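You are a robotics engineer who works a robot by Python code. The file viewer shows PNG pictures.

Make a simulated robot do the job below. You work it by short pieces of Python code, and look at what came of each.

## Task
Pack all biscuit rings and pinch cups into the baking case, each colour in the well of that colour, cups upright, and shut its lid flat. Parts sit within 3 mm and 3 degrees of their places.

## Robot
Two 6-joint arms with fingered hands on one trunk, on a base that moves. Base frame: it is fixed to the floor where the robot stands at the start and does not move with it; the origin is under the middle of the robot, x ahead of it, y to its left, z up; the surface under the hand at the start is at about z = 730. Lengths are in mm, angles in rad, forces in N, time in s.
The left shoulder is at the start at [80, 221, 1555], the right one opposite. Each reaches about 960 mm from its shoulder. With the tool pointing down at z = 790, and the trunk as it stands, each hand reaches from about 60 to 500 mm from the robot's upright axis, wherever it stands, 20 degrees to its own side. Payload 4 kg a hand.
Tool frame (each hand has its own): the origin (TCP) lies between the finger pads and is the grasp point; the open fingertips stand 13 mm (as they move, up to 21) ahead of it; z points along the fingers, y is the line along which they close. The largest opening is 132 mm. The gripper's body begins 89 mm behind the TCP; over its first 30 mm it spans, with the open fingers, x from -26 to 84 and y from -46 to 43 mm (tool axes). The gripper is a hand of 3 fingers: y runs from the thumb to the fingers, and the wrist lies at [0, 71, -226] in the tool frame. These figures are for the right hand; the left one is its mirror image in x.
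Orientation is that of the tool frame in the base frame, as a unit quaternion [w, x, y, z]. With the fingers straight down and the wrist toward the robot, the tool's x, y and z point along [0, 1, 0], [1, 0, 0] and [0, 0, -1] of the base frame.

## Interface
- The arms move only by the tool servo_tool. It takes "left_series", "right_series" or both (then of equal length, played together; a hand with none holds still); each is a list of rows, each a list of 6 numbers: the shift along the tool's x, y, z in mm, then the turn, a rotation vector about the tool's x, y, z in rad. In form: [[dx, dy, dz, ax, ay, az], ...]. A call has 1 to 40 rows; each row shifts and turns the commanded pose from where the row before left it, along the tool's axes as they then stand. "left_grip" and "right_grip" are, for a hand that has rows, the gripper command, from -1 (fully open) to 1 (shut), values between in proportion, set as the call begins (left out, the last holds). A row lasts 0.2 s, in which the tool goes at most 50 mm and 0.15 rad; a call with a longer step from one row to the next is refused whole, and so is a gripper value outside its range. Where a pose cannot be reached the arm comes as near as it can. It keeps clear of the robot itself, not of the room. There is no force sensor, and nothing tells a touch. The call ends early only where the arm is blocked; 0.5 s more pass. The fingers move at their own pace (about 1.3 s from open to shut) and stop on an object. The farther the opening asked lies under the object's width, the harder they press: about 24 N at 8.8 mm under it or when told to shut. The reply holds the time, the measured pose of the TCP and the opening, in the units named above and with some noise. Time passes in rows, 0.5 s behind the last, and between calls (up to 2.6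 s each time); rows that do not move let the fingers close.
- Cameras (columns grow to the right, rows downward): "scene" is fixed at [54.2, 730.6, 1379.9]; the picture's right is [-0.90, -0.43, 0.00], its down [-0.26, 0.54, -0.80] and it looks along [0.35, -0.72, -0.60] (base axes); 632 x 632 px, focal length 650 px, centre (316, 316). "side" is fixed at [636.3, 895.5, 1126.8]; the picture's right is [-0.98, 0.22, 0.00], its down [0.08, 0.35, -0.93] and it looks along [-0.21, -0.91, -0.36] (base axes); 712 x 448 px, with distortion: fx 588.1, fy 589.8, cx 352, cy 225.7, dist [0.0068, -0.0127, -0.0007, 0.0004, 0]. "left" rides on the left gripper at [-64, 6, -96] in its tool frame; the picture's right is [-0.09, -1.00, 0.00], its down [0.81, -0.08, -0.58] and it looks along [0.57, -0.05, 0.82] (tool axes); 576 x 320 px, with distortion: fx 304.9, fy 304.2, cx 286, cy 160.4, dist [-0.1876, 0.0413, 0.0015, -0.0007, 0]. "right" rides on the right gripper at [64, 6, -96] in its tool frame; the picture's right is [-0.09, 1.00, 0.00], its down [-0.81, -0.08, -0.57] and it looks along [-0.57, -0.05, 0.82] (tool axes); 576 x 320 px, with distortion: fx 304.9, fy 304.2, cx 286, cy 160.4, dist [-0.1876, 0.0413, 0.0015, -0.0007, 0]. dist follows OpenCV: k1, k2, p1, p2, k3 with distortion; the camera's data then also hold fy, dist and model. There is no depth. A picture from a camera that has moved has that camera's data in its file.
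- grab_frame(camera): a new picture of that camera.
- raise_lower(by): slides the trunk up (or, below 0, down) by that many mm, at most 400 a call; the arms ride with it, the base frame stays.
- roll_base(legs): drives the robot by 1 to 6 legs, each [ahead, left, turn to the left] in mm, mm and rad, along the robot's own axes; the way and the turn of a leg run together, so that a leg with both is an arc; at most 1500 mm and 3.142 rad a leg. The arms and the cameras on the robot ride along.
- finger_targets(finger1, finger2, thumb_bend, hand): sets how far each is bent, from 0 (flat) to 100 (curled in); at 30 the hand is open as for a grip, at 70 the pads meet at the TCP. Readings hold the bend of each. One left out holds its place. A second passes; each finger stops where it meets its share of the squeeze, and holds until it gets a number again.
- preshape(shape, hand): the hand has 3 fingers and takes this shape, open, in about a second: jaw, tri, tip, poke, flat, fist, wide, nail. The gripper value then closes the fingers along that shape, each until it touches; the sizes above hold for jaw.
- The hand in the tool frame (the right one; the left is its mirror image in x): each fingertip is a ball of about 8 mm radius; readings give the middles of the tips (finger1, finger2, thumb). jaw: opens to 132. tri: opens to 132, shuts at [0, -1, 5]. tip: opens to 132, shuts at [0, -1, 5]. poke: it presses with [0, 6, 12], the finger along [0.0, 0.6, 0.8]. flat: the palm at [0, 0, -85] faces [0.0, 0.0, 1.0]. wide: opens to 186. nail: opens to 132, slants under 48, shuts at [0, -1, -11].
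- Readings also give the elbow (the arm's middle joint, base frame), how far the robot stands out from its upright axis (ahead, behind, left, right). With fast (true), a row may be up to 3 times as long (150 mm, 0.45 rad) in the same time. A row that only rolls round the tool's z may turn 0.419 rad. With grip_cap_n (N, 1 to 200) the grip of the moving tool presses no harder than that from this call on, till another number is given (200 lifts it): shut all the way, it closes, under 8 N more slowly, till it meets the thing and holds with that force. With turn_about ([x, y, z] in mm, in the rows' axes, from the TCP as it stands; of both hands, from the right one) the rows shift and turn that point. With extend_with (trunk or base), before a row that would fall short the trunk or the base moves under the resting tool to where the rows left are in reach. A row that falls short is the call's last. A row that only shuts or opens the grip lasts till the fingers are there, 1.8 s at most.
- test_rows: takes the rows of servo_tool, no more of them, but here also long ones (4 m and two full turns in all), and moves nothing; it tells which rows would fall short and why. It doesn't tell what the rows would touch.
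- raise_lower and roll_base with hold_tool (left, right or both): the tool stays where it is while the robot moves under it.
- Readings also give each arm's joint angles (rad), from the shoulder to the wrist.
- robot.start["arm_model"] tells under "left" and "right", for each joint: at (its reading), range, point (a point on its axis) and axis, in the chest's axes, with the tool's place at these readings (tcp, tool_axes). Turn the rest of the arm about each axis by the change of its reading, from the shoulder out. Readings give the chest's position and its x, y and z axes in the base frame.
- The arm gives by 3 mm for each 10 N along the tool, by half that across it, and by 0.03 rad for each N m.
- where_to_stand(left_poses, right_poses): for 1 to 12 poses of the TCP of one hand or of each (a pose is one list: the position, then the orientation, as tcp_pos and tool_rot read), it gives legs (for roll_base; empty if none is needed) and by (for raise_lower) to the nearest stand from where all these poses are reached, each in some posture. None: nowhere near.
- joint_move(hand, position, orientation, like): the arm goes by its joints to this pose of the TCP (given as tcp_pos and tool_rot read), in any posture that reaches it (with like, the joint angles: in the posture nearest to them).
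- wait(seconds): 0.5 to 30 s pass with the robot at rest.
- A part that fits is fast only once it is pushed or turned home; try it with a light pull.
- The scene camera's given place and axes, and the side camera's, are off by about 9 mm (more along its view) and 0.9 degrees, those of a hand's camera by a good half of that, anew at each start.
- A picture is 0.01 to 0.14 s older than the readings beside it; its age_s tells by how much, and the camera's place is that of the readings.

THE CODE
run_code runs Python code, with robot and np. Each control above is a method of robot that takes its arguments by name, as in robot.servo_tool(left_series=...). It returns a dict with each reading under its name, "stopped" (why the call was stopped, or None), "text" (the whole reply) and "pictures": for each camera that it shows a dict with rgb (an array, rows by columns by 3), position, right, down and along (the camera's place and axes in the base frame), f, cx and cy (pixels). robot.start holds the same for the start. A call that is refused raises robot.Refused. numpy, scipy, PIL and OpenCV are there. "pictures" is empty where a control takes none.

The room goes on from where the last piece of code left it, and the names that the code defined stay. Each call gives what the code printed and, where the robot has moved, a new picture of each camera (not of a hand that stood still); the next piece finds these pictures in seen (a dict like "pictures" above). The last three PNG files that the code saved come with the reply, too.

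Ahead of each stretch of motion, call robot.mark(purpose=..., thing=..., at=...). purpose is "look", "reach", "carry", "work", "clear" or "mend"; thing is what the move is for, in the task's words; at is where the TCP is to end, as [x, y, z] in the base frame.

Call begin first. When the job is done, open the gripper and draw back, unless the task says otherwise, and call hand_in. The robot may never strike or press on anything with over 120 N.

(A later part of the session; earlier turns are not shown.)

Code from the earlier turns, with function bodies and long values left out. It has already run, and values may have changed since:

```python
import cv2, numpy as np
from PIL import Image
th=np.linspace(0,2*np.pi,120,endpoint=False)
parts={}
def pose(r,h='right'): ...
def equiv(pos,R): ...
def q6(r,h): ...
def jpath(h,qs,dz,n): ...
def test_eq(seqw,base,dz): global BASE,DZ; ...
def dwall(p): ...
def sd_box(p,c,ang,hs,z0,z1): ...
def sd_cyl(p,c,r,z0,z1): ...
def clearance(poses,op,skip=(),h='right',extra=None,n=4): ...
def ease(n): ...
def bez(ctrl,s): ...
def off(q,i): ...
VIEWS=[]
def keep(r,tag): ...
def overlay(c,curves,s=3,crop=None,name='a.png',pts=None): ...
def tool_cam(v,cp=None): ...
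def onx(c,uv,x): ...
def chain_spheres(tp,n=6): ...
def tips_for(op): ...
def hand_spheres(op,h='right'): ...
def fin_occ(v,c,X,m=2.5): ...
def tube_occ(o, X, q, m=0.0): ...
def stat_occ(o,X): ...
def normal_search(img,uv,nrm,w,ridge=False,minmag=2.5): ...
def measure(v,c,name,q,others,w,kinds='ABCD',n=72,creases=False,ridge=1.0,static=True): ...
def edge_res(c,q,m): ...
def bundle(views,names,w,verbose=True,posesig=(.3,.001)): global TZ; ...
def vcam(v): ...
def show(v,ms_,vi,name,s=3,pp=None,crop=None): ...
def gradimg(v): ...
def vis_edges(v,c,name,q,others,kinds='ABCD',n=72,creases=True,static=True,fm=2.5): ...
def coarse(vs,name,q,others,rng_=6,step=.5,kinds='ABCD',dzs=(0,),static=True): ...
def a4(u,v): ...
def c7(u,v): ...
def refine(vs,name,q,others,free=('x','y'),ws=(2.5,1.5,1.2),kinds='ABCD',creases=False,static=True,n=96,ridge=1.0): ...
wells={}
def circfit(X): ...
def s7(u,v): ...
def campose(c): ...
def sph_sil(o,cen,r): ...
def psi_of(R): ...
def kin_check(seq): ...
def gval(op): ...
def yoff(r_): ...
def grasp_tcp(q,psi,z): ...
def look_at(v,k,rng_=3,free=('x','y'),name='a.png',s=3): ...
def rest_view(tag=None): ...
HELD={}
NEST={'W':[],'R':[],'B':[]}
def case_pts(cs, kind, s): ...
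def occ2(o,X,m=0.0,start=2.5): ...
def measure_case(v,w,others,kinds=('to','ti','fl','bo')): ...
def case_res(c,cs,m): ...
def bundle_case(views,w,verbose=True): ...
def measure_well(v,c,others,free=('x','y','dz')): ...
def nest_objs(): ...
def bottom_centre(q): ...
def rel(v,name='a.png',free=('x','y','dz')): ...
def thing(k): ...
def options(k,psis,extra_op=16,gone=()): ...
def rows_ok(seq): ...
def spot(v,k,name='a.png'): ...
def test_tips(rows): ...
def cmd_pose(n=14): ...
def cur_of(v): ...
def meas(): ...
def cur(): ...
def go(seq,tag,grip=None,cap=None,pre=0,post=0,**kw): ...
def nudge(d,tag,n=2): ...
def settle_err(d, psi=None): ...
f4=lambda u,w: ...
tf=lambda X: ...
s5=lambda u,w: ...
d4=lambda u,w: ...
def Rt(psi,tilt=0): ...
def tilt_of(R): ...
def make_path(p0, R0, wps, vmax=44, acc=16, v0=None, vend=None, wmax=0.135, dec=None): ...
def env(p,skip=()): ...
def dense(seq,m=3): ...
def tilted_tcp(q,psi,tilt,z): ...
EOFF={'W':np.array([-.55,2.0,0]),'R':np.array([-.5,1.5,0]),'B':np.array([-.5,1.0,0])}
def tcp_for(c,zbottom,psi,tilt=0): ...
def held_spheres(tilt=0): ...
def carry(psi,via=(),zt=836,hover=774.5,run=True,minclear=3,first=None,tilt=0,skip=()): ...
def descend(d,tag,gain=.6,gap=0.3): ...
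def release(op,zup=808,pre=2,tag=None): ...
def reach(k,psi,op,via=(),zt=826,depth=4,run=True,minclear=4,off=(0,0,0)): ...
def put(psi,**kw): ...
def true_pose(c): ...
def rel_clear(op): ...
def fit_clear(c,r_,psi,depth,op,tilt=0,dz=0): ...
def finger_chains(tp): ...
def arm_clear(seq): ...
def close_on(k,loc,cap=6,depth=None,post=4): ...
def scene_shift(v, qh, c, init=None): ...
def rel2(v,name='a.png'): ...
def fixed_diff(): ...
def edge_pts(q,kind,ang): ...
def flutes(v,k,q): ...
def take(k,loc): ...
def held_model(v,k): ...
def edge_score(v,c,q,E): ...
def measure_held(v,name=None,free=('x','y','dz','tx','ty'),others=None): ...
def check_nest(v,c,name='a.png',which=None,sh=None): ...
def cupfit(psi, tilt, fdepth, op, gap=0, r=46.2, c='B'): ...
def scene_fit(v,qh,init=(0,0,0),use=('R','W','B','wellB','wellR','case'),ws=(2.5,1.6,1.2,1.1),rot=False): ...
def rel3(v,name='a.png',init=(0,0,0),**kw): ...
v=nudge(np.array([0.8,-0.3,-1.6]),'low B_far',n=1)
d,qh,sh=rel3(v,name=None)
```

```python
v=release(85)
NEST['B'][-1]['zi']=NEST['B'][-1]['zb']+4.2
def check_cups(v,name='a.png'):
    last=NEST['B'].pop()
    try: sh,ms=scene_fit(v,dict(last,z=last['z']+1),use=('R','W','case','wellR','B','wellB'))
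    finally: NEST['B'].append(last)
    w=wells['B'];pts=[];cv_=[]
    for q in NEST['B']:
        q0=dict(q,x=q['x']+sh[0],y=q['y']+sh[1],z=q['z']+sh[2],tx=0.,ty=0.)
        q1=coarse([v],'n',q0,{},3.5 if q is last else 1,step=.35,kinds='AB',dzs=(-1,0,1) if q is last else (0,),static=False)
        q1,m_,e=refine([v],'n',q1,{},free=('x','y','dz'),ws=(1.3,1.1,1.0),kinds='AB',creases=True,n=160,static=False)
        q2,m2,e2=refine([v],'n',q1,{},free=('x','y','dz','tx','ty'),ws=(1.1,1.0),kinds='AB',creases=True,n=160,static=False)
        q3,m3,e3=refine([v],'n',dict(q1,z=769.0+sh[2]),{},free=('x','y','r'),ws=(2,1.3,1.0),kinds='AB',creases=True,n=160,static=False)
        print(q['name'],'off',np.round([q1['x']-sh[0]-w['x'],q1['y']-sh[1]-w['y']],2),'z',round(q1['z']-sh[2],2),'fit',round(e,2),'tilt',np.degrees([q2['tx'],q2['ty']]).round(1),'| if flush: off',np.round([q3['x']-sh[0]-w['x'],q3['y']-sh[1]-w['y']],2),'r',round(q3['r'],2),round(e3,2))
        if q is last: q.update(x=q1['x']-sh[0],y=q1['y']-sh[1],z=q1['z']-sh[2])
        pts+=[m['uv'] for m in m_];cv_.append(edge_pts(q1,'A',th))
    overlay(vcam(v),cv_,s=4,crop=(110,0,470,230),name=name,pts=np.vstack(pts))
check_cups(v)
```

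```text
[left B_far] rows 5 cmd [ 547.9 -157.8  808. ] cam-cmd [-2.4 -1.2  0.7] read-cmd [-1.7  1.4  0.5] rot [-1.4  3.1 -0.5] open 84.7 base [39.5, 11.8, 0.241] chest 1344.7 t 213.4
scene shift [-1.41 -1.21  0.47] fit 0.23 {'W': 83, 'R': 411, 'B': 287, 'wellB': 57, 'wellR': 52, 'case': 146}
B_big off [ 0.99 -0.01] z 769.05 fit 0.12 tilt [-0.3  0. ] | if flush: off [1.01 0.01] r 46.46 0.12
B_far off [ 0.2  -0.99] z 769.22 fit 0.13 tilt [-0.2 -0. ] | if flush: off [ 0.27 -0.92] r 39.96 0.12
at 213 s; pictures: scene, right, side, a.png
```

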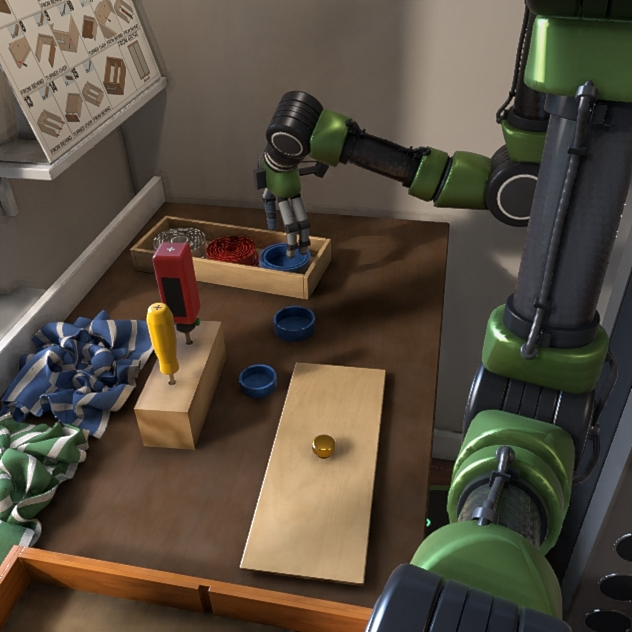

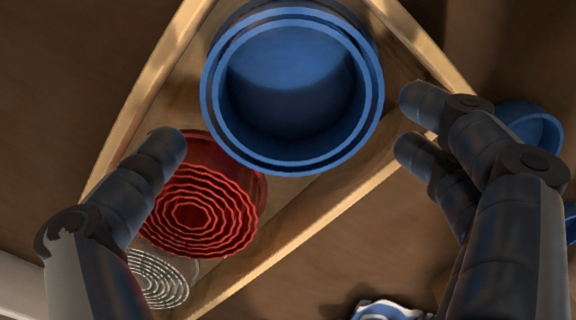

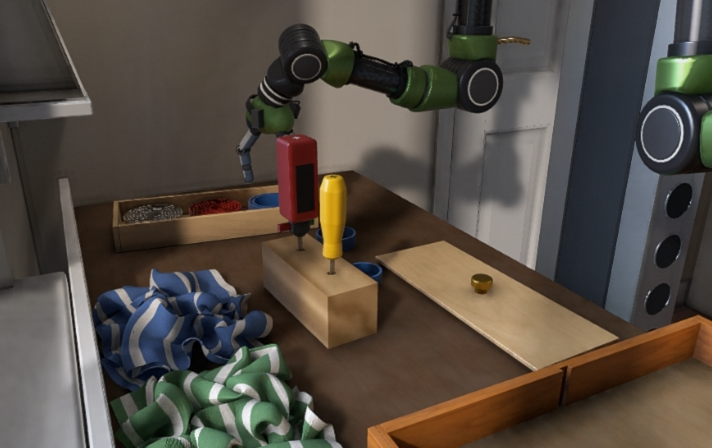

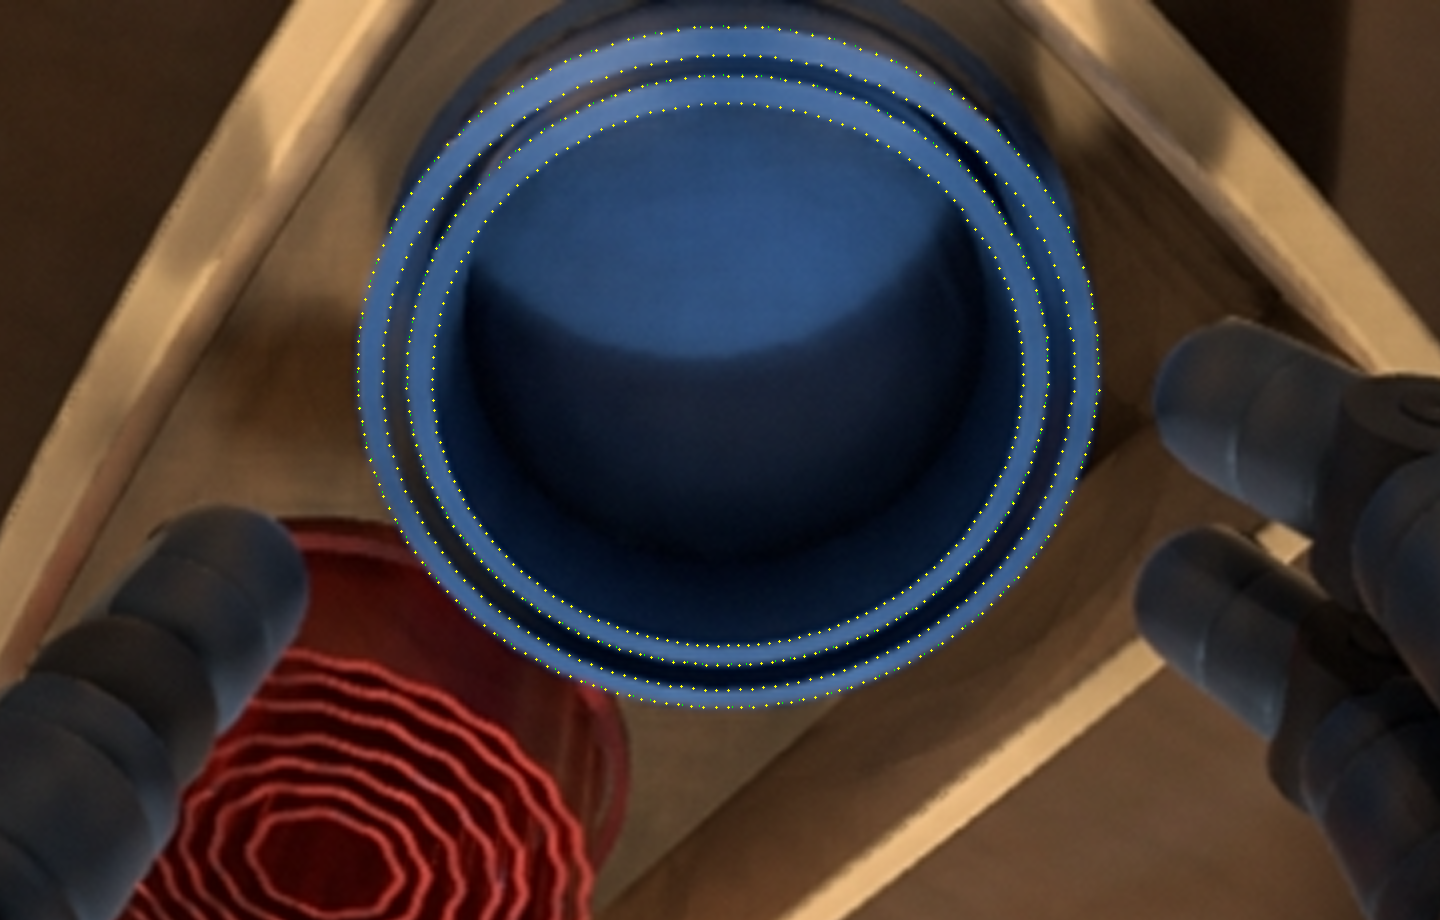

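```python
options('B_med',[135,140,145,150,160])
seq=reach('B_med',145,83,zt=815,depth=-0.8,run=False); print(arm_clear(seq))
```

```text
B_med 135 joint margin 0.21, max joint step 0.07, min elbow bend 1.85 [('table', (3.8, 0)), ('case', (27.2, 0)), ('lid', (35.4, 0)), ('B_small', (61.5, 0))]
B_med 140 joint margin 0.26, max joint step 0.07, min elbow bend 1.87 [('table', (3.8, 0)), ('case', (30.5, 0)), ('lid', (36.8, 0)), ('B_small', (65.2, 0))]
B_med 145 joint margin 0.32, max joint step 0.07, min elbow bend 1.88 [('table', (3.8, 0)), ('case', (34.2, 0)), ('lid', (38.7, 0)), ('B_small', (69.4, 0))]
B_med 150 joint margin 0.37, max joint step 0.07, min elbow bend 1.89 [('table', (3.8, 0)), ('case', (38.1, 0)), ('lid', (41.0, 0)), ('B_small', (73.8, 0))]
B_med 160 joint margin 0.46, max joint step 0.07, min elbow bend 1.92 [('table', (3.8, 0)), ('lid', (46.6, 0)), ('case', (46.9, 0)), ('B_small', (83.2, 0))]
10 joint margin 0.37, max joint step 0.13, min elbow bend 1.89 [('table', (8.6, 27)), ('case', (17.2, 4)), ('lid', (40.4, 27)), ('B_small', (70.3, 27))]
[('redtool', 111, 9), ('block', 172, 9), ('yellow', 172, 9)]
at 213 s; pictures: scene, side
```

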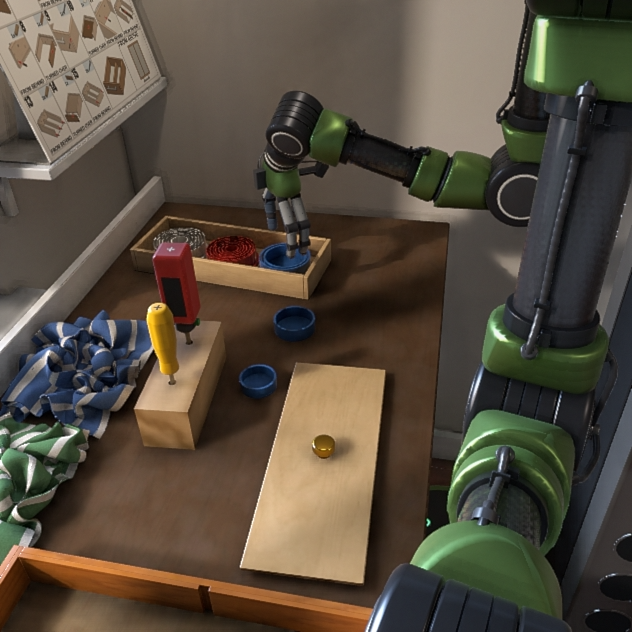

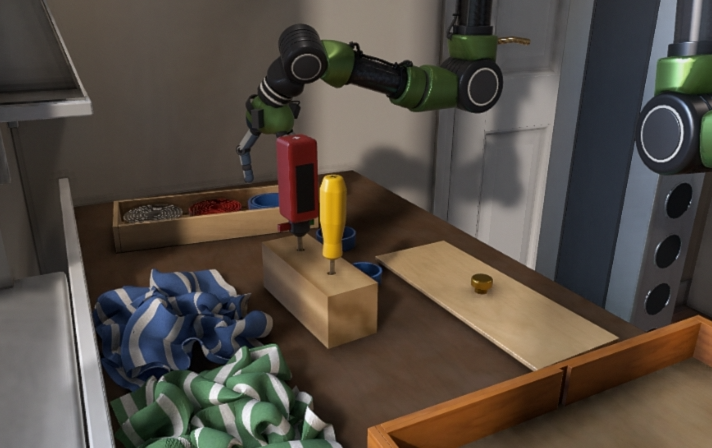

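```python
v=reach('B_med',142,84,zt=815,depth=-0.8)
q,loc,e=spot(v,'B_med')
print(q)
```

```text
10 joint margin 0.34, max joint step 0.13, min elbow bend 1.89 [('table', (8.6, 27)), ('case', (17.2, 4)), ('lid', (39.0, 27)), ('B_small', (67.7, 27))]
[at B_med] rows 9 cmd [456.5 -12.9 753.8] cam-cmd [-0.5  1.1  1.6] read-cmd [0.3 1.5 2. ] rot [-0.8  3.8  0.2] open 84.8 base [39.5, 11.8, 0.243] chest 1344.7 t 215.7
B_med seen shift [-2.2 -0.1  0.7] fit 0.15 n 146 rim centre in tool [2.3 0.9 1.7]
{'x': np.float64(453.9018357429059), 'y': np.float64(-13.026435873850946), 'z': np.float64(753.6692819906953), 'r': 33.3, 't': 3.1, 'zb': np.float64(730.6692819906953), 'zi': np.float64(734.8692819906953), 'bt': 4.2}
at 216 s; pictures: scene, right, side, a.png
```

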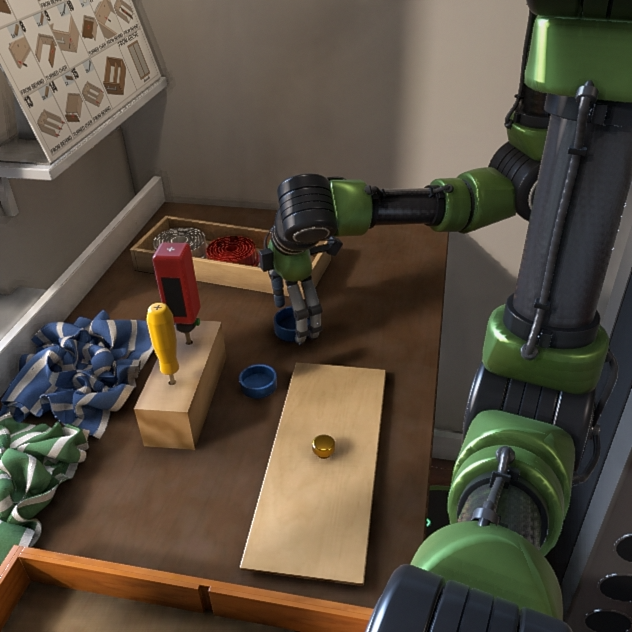

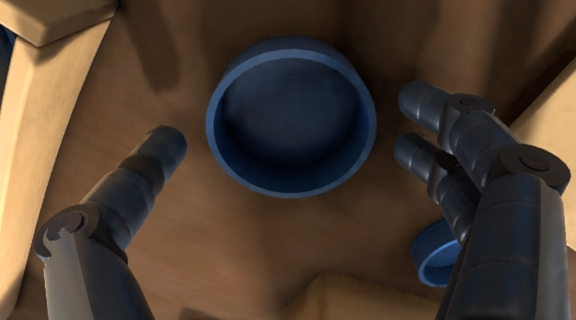

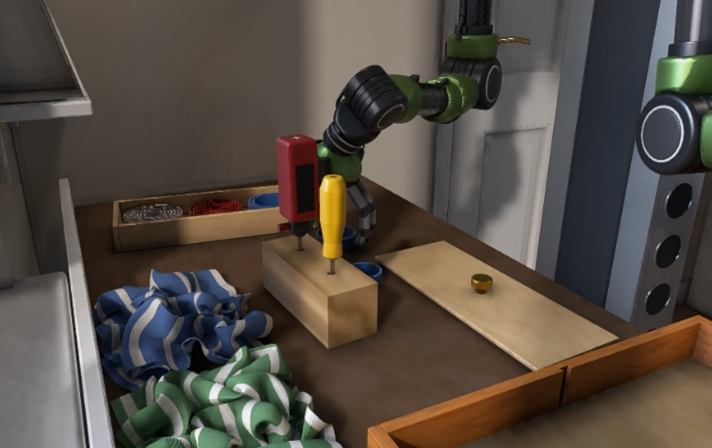

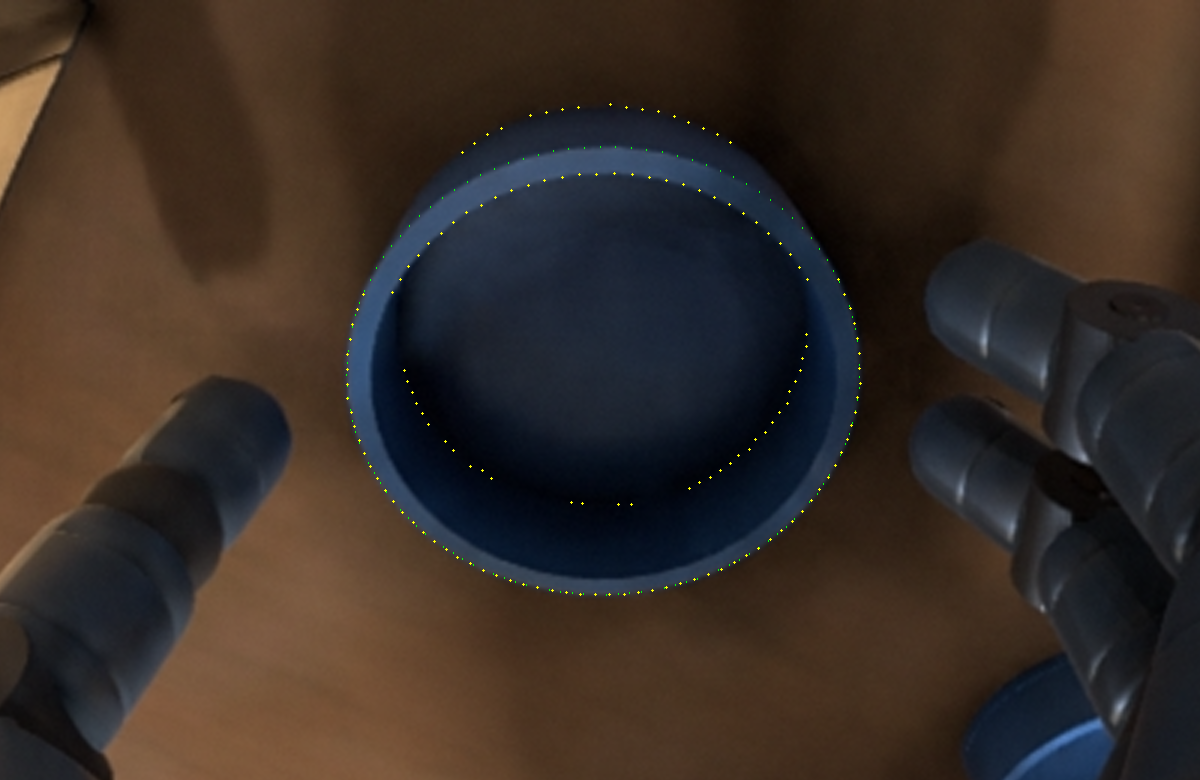

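```python
parts['B_med']['r']=33.45; parts['B_small']['r']=26.95
q,loc,e=spot(v,'B_med')
v=close_on('B_med',loc,cap=5,depth=-0.9,post=4)
HELD['up']=8.4
print(HELD['loc'],HELD['h'])
r_=carry(142,zt=830,hover=774.5,run=False)
```

```text
B_med seen shift [-2.   0.1  0.2] fit 0.15 n 147 rim centre in tool [2.  0.9 2.2]
[grip B_med] rows 5 cmd [455.4 -14.  752.8] cam-cmd [-0.2  1.   1.9] read-cmd [0.8 1.9 1.7] rot [-1.1  2.  -1.6] open 61.1 base [39.5, 11.8, 0.241] chest 1344.7 t 217.2
held B_med rim [454.2 -12.  753.1] tilt deg [ 0.3 -0.3] in tool [-0.2  1.4  1.6] fit 0.15 n 253
 tips [[11.8, 39.0, 5.8], [-11.9, 38.3, 5.1], [0.5, -39.3, 3.5]]
[-0.16981393  1.4103152   1.58602165] 23.0
11 joint margin 0.31, max joint step 0.14, min elbow bend 1.89 [('case', (20.7, 24)), ('table', (33.1, 0)), ('lid', (61.5, 0)), ('B_small', (83.3, 0))]
at 217 s; pictures: scene, right, side, a.png
```

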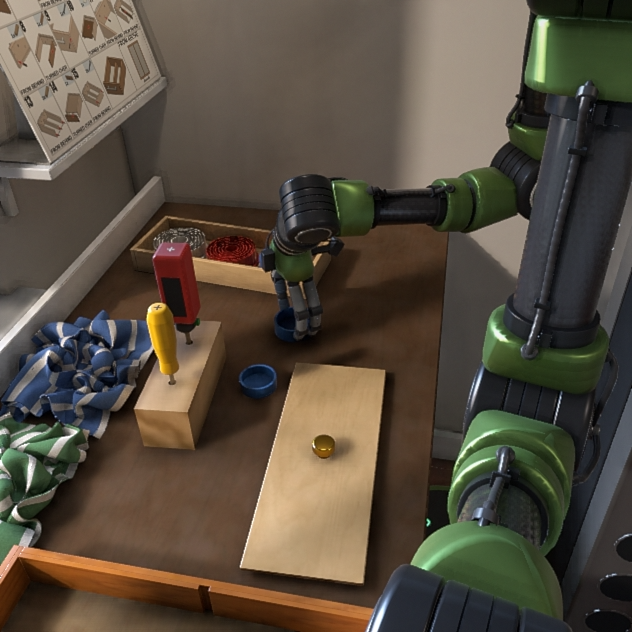

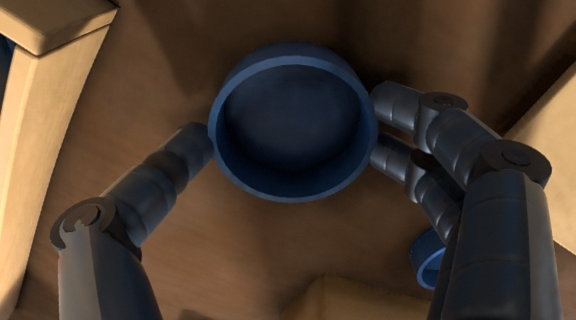

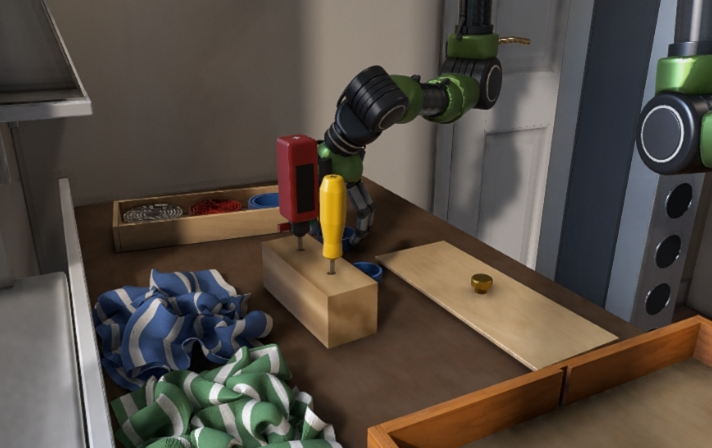

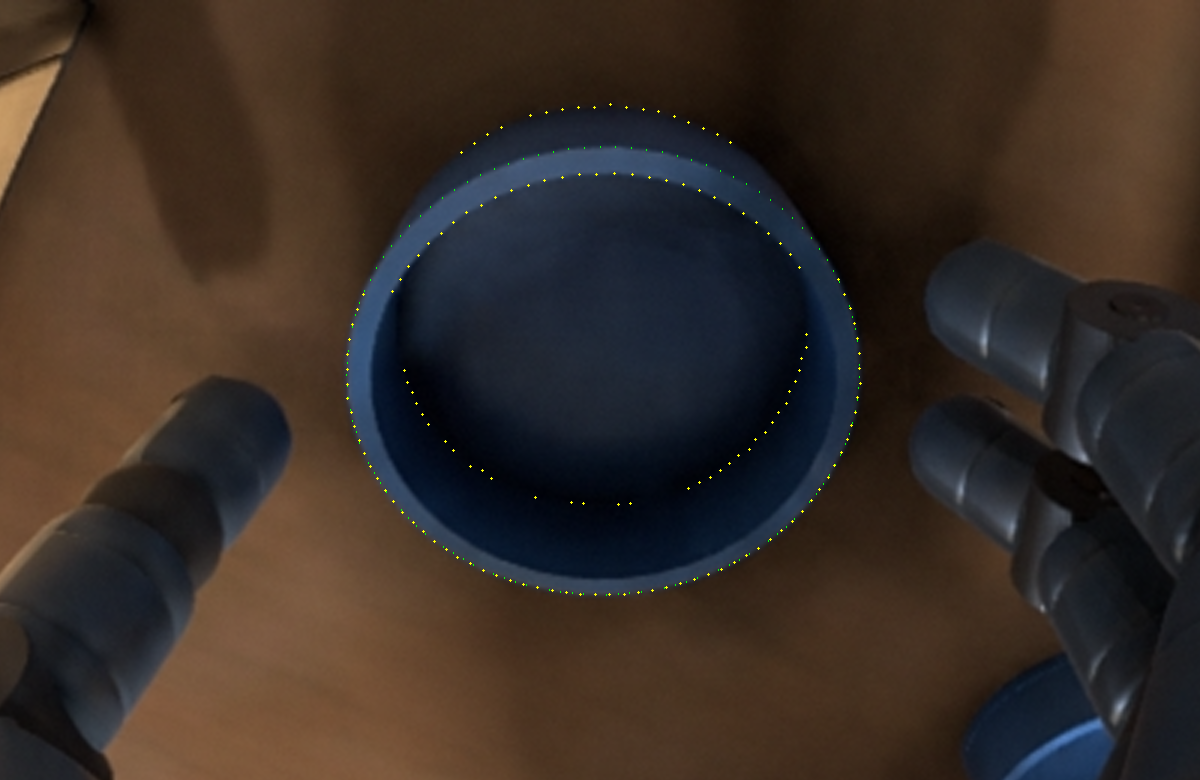

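```python
r=robot.grab_frame(camera='right')
print(r.get('right_opening'), r.get('right_fingertips'), r.get('clock'))
v2=keep(r,'still B_med'); v2['key']='right'
_=measure_held(v2,name='a.png')
Image.fromarray(cv2.resize(r['pictures']['right']['rgb'][20:220,150:450],None,fx=5,fy=5,interpolation=cv2.INTER_CUBIC)).save('b.png')
```

```text
None None None
Traceback (most recent call last):
  File "code63", line 12, in measure_held
    E=vis_edges(v,c,k,q0,others,n=n,static=False,fm=1.0);p,R=campose(v['cam']);cands=[]
  File "code19", line 17, in vis_edges
    uv=proj(c,X);ok&=(uv[:,0]>3)&(uv[:,0]<W-4)&(uv[:,1]>3)&(uv[:,1]<H-4)&~fin_occ(v,c,X,fm)
                                                                          ~~~~~~~^^^^^^^^^^
  File "code18", line 23, in fin_occ
    p,R=pose(v['r']);s=chain_spheres(v['r']['right_fingertips']);cen=p+s[:,:3]@R.T
        ~~~~^^^^^^^^
  File "code10", line 15, in pose
    def pose(r,h='right'): return np.array(r[h+'_tcp_pos'],float),qR(r[h+'_tool_rot'])
                                           ~^^^^^^^^^^^^^^
KeyError: 'right_tcp_pos'
at 217 s; pictures: none, as the robot has not moved
```

```python
if VIEWS[-1]['tag']=='still B_med': VIEWS.pop()
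im0=VIEWS[-1]['cam']['rgb']; im1=r['pictures']['right']['rgb']
A=np.vstack([im0[70:190,170:430],im1[70:190,170:430]])
Image.fromarray(cv2.resize(A,None,fx=5,fy=5,interpolation=cv2.INTER_CUBIC)).save('b.png')
for box in ((110,190,130,205),(80,175,380,470)):
    a0=cv2.cvtColor(im0[box[0]:box[1],box[2]:box[3]],cv2.COLOR_RGB2GRAY).astype(np.float32);a1=cv2.cvtColor(im1[box[0]:box[1],box[2]:box[3]],cv2.COLOR_RGB2GRAY).astype(np.float32)
    M=np.eye(2,3,dtype=np.float32);print(cv2.findTransformECC(a0,a1,M,cv2.MOTION_TRANSLATION)[1][:,2])
print([(vv['tag'],vv['r']['right_opening']) for vv in VIEWS if vv['tag'].startswith(('grip','hover'))][-16:])
```

```text
[ 0.0023563  -0.02042217]
[0.00171363 0.00150156]
[('hover R_small', 31.1), ('grip R_med', 42.2), ('hover R_med', 41.7), ('grip R_dark', 53.7), ('hover R_dark', 53.4), ('grip R_far', 64.8), ('hover R_far', 64.4), ('grip R_left', 75.5), ('hover R_left', 75.6), ('grip R_big', 87.8), ('hover R_big', 86.9), ('grip B_big', 85.3), ('hover B_big', 85.3), ('grip B_far', 72.9), ('hover B_far', 72.9), ('grip B_med', 61.1)]
at 217 s; pictures: b.png
```

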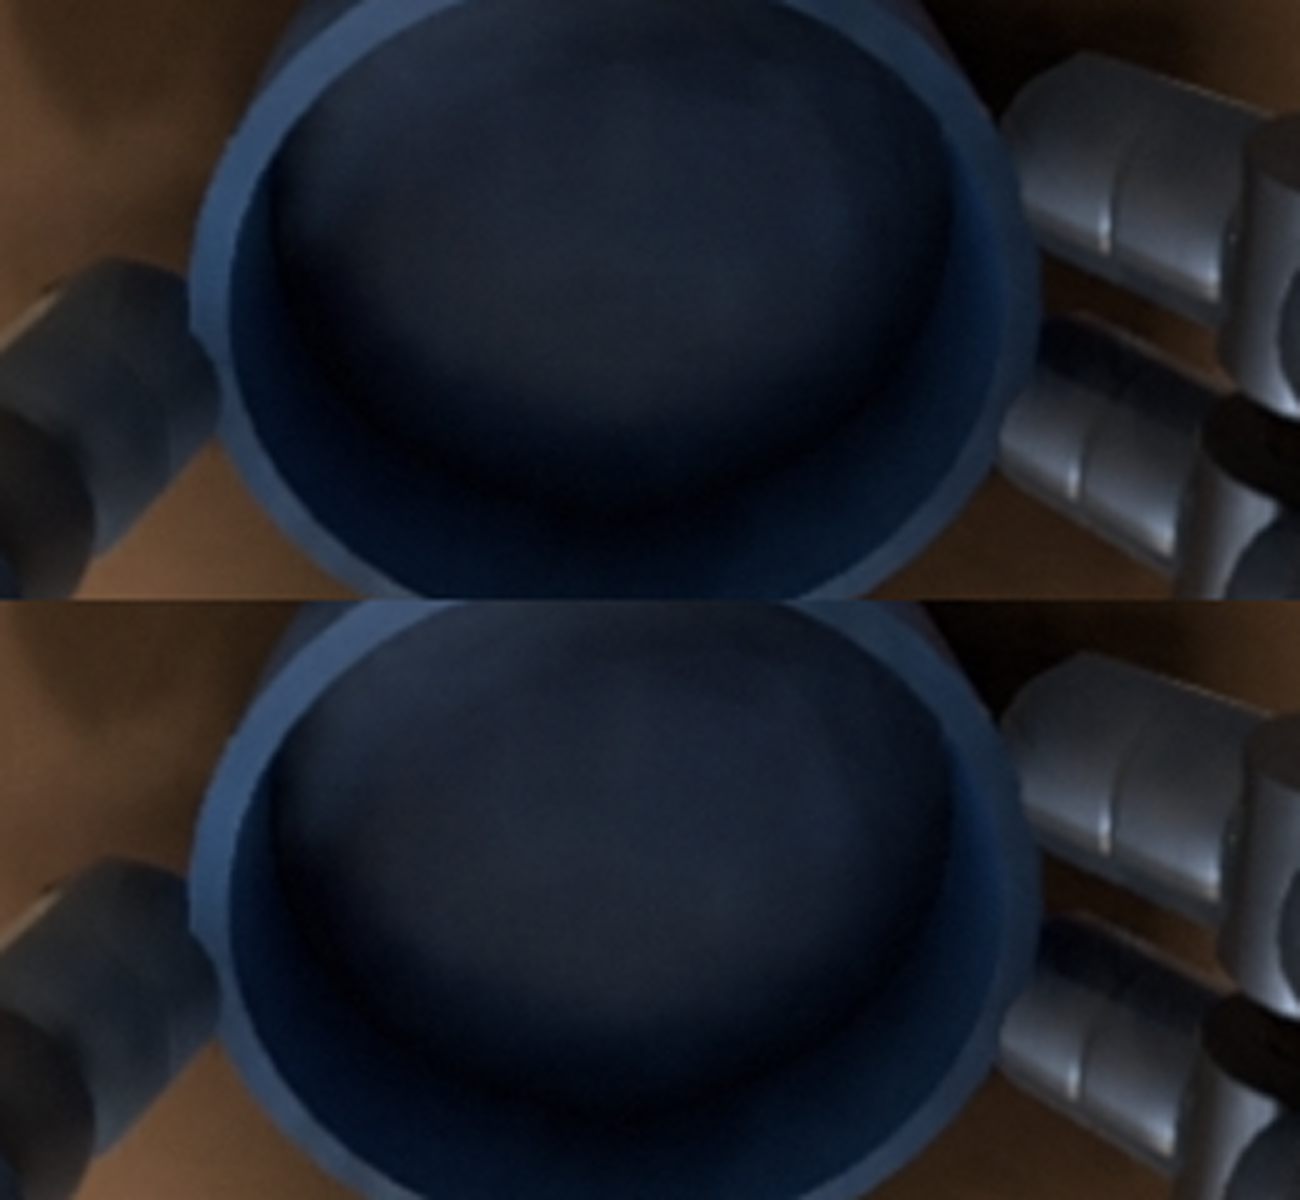

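```python
v=carry(142,zt=830,hover=774.5)
d,qh,sh=rel3(v)
```

```text
11 joint margin 0.31, max joint step 0.14, min elbow bend 1.89 [('case', (20.7, 24)), ('table', (33.1, 0)), ('lid', (61.5, 0)), ('B_small', (83.3, 0))]
[hover B_med] rows 10 cmd [ 546.8 -156.2  799.1] cam-cmd [0.6 0.8 0.4] read-cmd [-0.5  2.3 -0.4] rot [-0.4  2.4 -1.7] open 61.1 base [39.5, 11.8, 0.241] chest 1344.7 t 219.8
held B_med rim [ 546.5 -154.4  798.4] tilt deg [0.1 0. ] in tool [-0.2  1.3  1.1] fit 0.12 n 264
scene shift [ 0.92 -0.56  0.81] fit 0.25 {'W': 2, 'R': 306, 'B': 256, 'wellB': 47, 'wellR': 30, 'case': 162}
to go (bottom) [  0.   -1.6 -28.6]  rim [ 0.  -1.5]
at 220 s; pictures: scene, right, side, a.png
```

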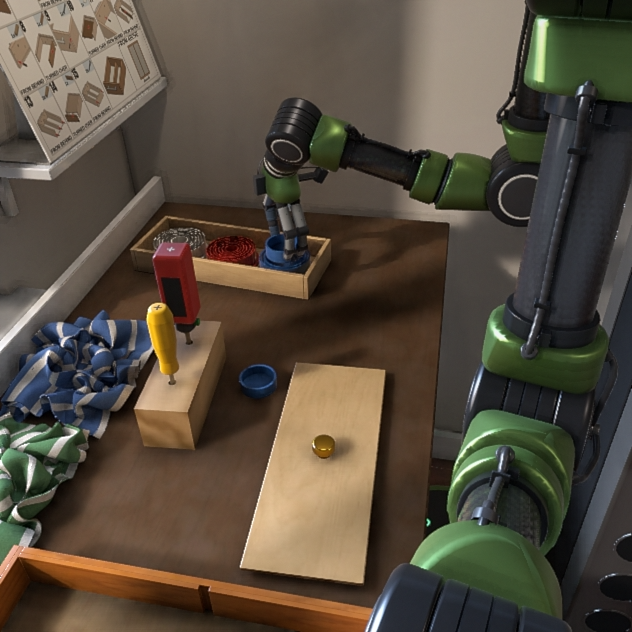

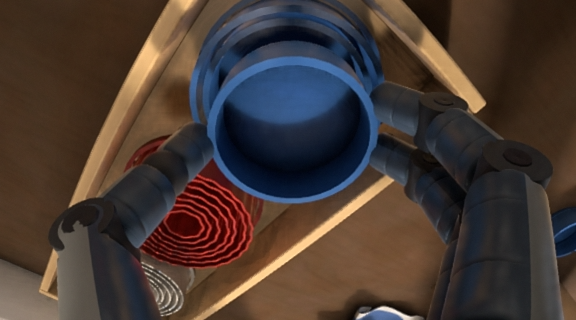

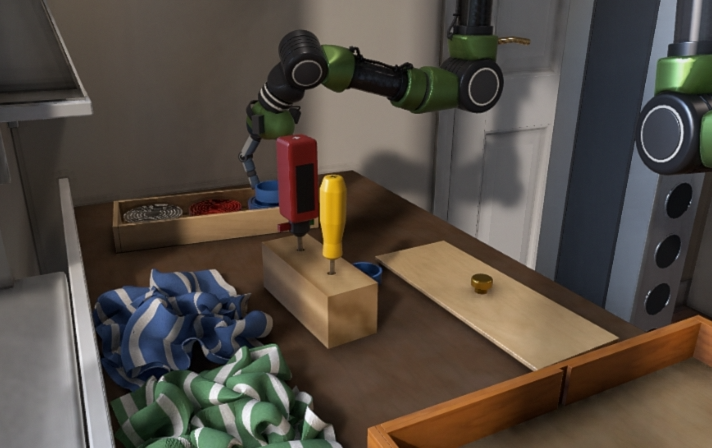

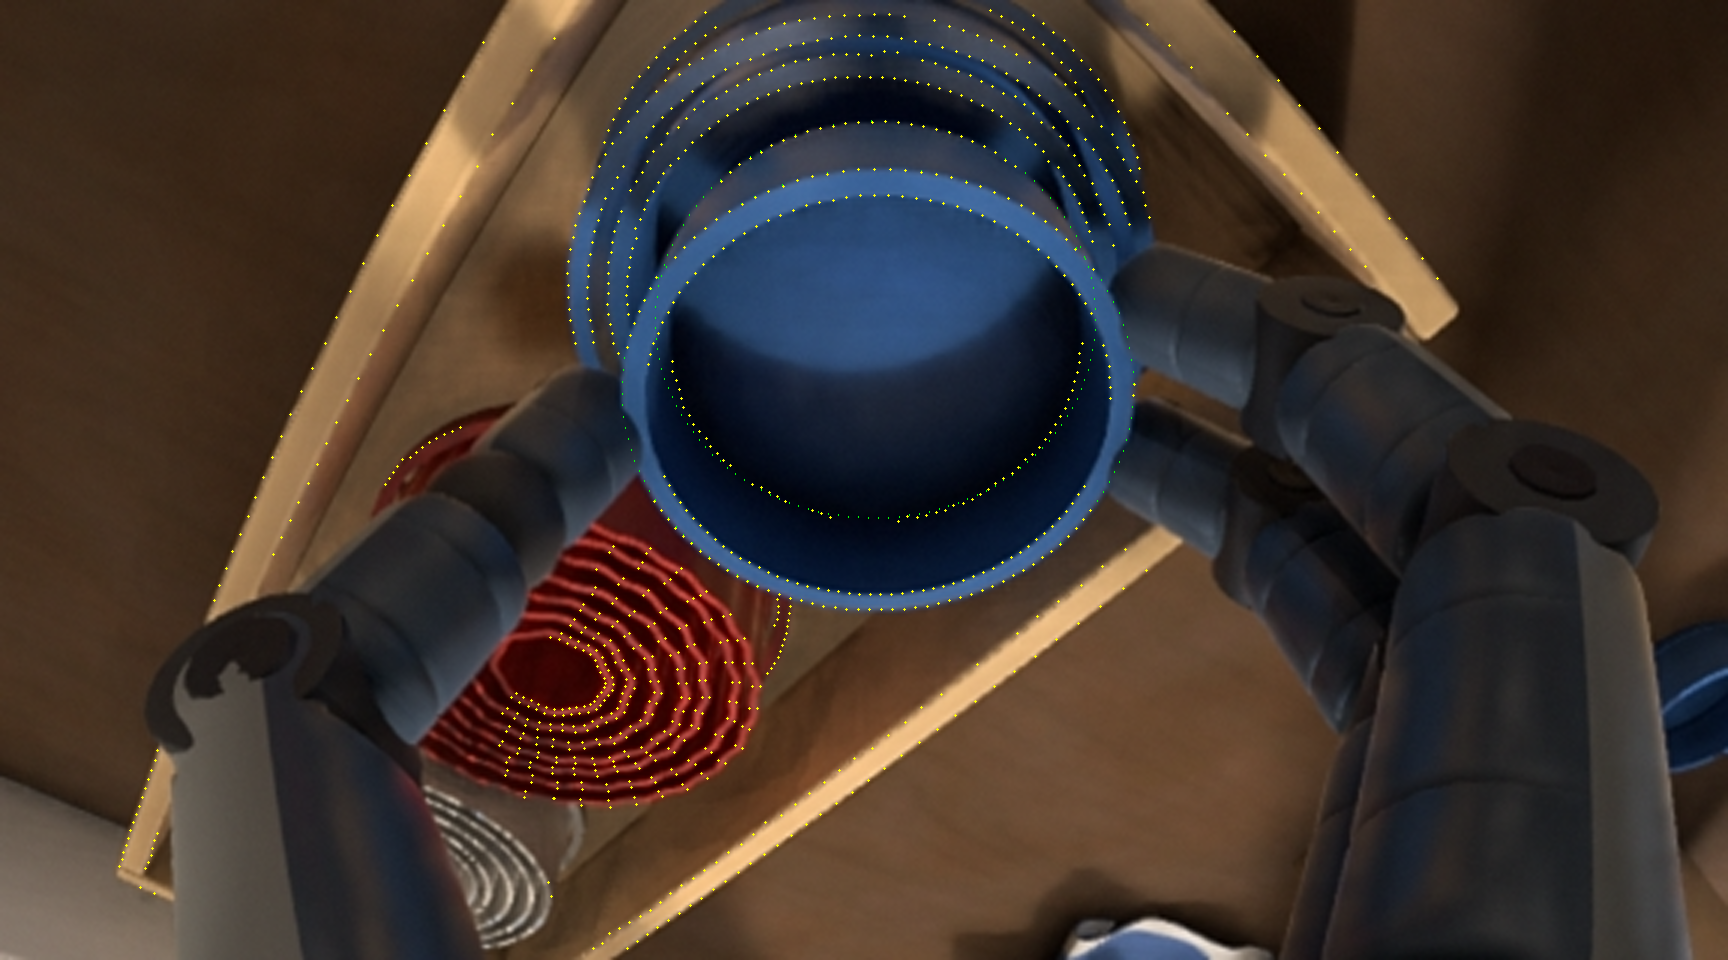

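```python
v=descend(d+[0.2,-0.2,0],'down B_med',gain=.75,gap=12.7)
d,qh,sh=rel3(v)
```

```text
[down B_med] rows 4 cmd [ 547.  -157.5  783.2] cam-cmd [-2.6 -1.3  0.2] read-cmd [-0.9 -0.1  1.4] rot [-1.1  1.8 -2.1] open 61.1 base [39.5, 11.8, 0.243] chest 1344.7 t 221.0
held B_med rim [ 543.5 -157.9  782.4] tilt deg [-0.2  0.1] in tool [-0.1  1.3  0.9] fit 0.12 n 224
scene shift [-1.34 -0.78  0.67] fit 0.26 {'W': 6, 'R': 358, 'B': 289, 'wellB': 75, 'wellR': 31, 'case': 131}
to go (bottom) [  0.8   1.8 -12.8]  rim [0.8 1.7]
at 221 s; pictures: scene, right, side, a.png
```

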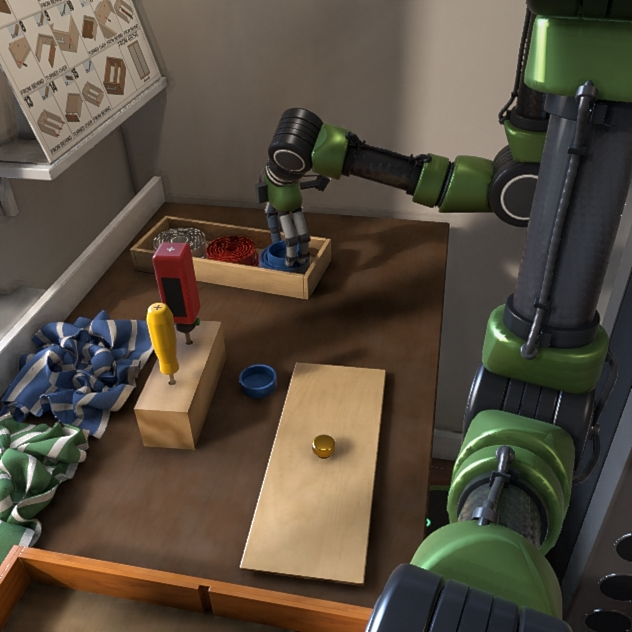

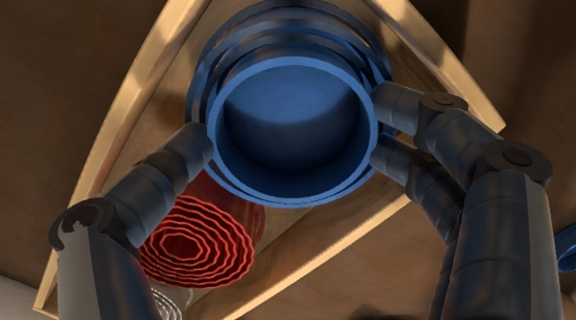

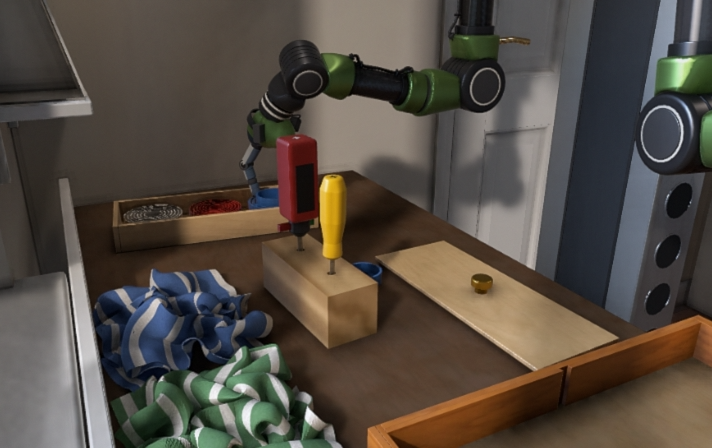

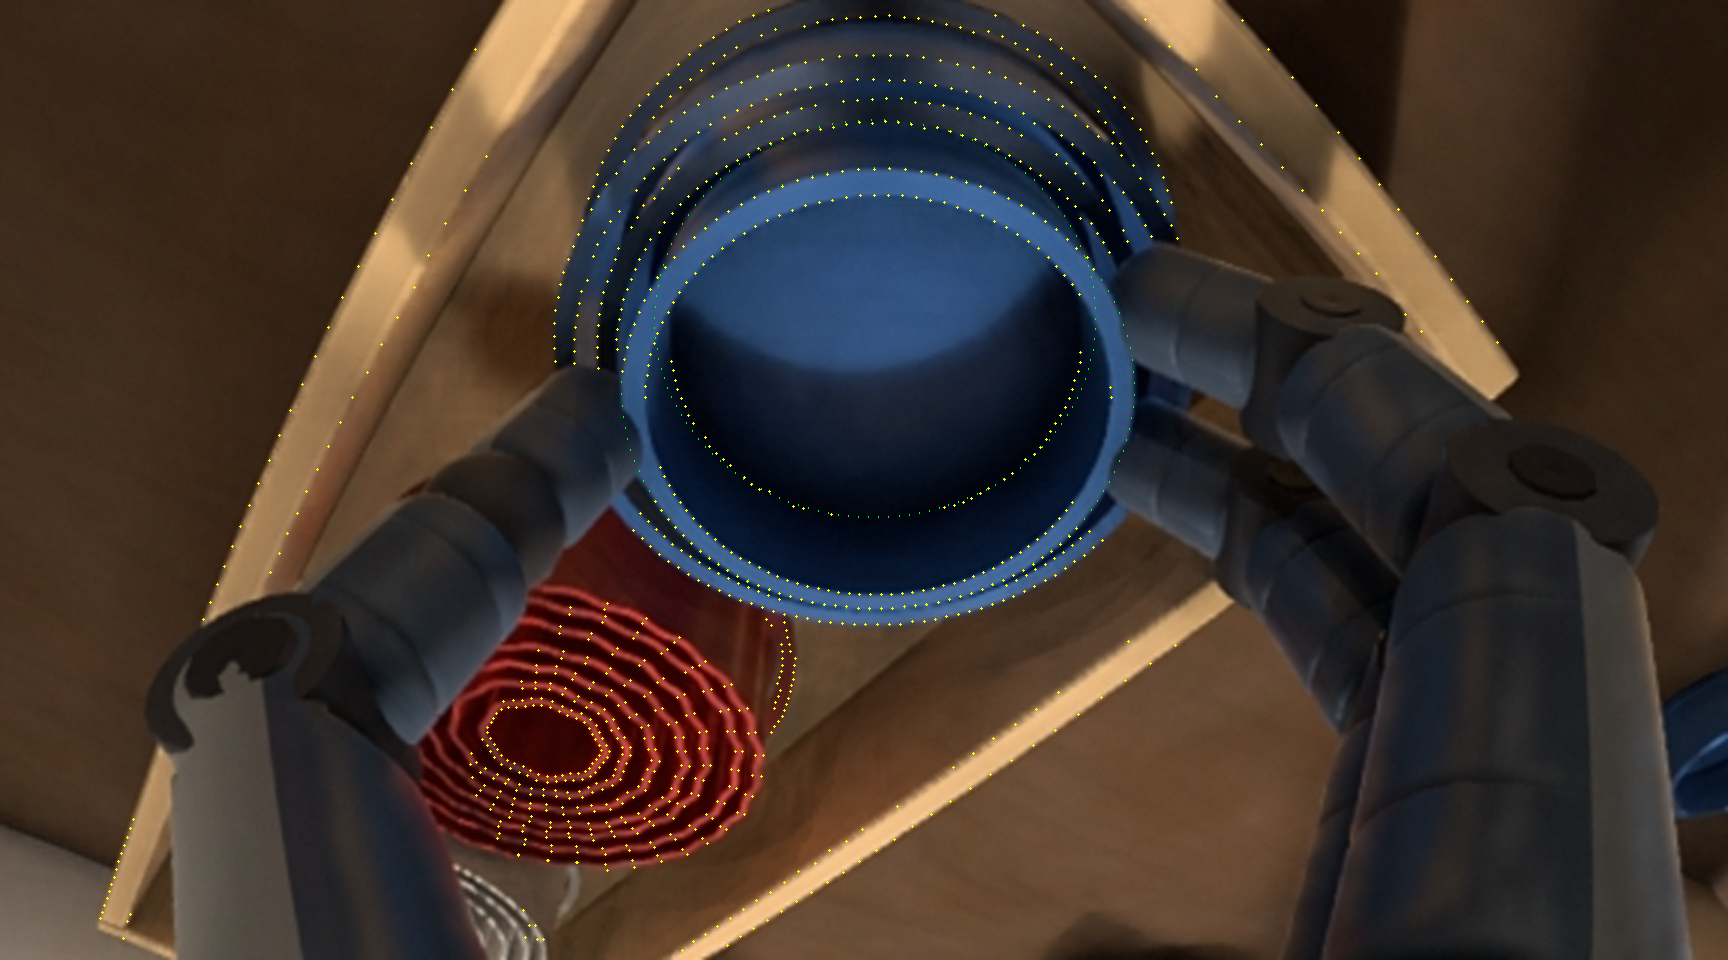

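```python
v=nudge(np.array([0.4,0.9,0]),'low B_med',n=1)
d,qh,sh=rel3(v,name=None)
```

```text
[low B_med] rows 1 cmd [ 547.4 -156.6  783.2] cam-cmd [-2.8 -1.7  0.2] read-cmd [-1.1 -0.5  1.3] rot [-1.1  2.  -1.9] open 61.1 base [39.5, 11.8, 0.241] chest 1344.7 t 221.4
held B_med rim [ 543.7 -157.4  782.3] tilt deg [ 0.1 -0.1] in tool [-0.2  1.3  1. ] fit 0.12 n 236
scene shift [-1.25 -0.67  0.67] fit 0.28 {'W': 6, 'R': 353, 'B': 294, 'wellB': 78, 'wellR': 30, 'case': 134}
to go (bottom) [  0.6   1.3 -12.7]  rim [0.7 1.3]
at 221 s; pictures: scene, side
```

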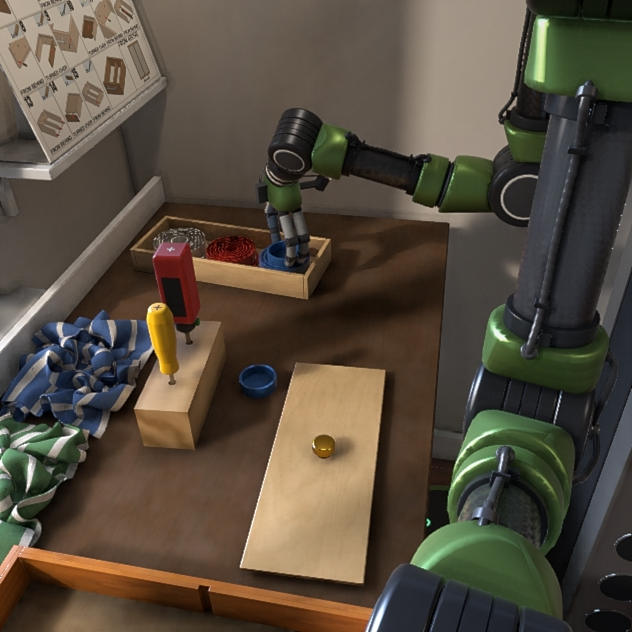

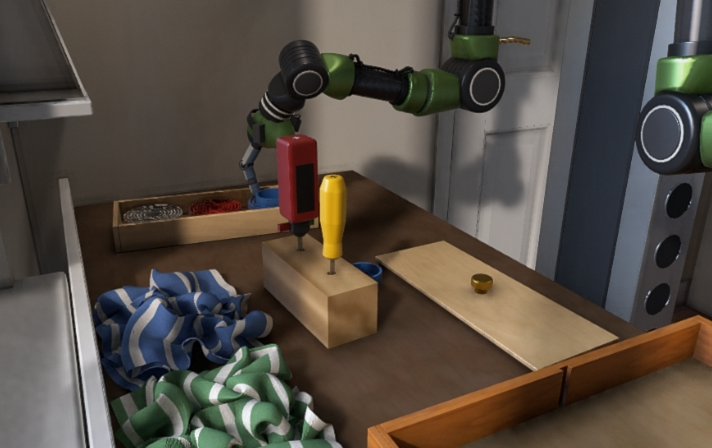

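```python
v=nudge(np.array([0.2,1.0,0]),'low B_med',n=1)
d,qh,sh=rel3(v,name=None)
if np.hypot(*d[:2])<1.25:
    v=release(72,zup=806)
    NEST['B'][-1]['zi']=NEST['B'][-1]['zb']+4.2
    check_cups(v)
```

```text
[low B_med] rows 1 cmd [ 547.6 -155.6  783.2] cam-cmd [-1.8  1.3  0.2] read-cmd [-1.9  1.1 -0.1] rot [-1.   1.7 -0.6] open 61.1 base [39.5, 11.8, 0.243] chest 1344.7 t 221.9
held B_med rim [ 545.  -153.4  782.3] tilt deg [ 0.2 -0.2] in tool [-0.2  1.2  1. ] fit 0.14 n 251
scene shift [-0.04  0.36  0.81] fit 0.43 {'R': 257, 'B': 137, 'wellB': 35, 'wellR': 20, 'case': 80}
to go (bottom) [  0.5  -1.7 -12.5]  rim [ 0.6 -1.6]
at 222 s; pictures: scene, side
```

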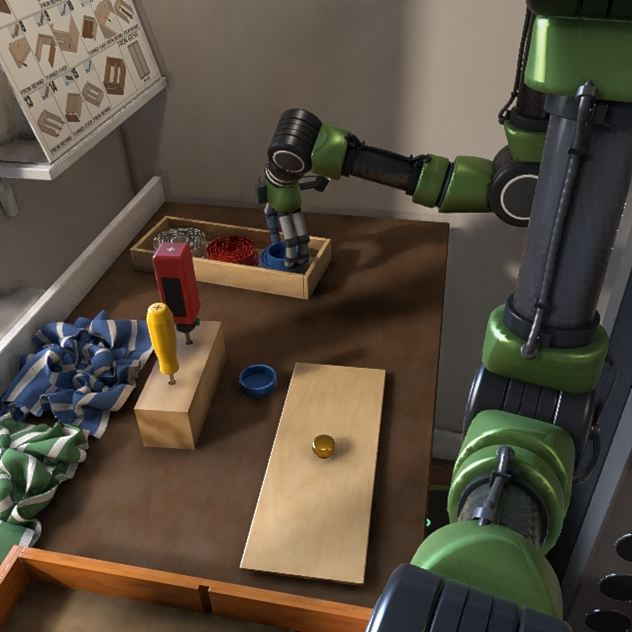

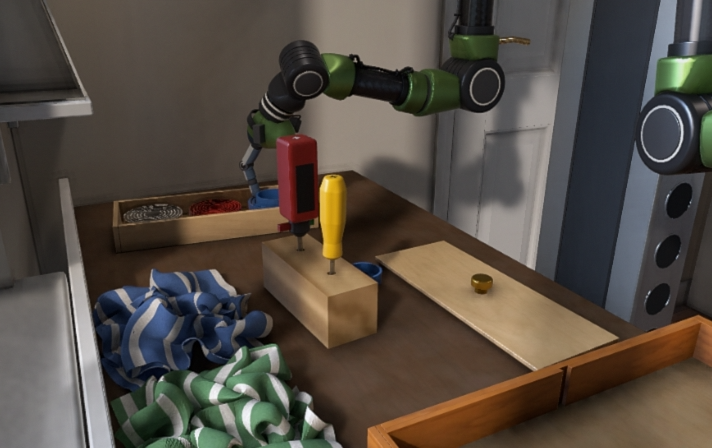

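```python
import io,contextlib
_scene_fit=scene_fit
def scene_fit(v,qh,init=(0,0,0),**kw):
    best=None
    for off in ((0,0,0),(1.5,0,.5),(-1.5,0,.5),(0,1.7,.5),(0,-1.7,.5),(0,0,-1.5),(0,0,2)):
        buf=io.StringIO()
        with contextlib.redirect_stdout(buf): sh,ms=_scene_fit(v,qh,np.array(init,float)+off,**kw)
        n=sum(len(m['uv']) for m in ms); fit=float(buf.getvalue().split('fit')[1].split()[0])
        sc=n/(fit+.1)
        if best is None or sc>best[0]: best=(sc,sh,ms,buf.getvalue())
    print(best[3],end=''); return best[1],best[2]
d,qh,sh=rel3(v)
```

```text
held B_med rim [ 545.  -153.4  782.3] tilt deg [ 0.2 -0.2] in tool [-0.2  1.2  1. ] fit 0.14 n 251
scene shift [-0.1   1.8   1.24] fit 0.27 {'R': 342, 'B': 283, 'wellB': 65, 'wellR': 30, 'case': 140}
to go (bottom) [  0.4  -0.2 -12. ]  rim [ 0.5 -0.2]
at 222 s; pictures: a.png
```

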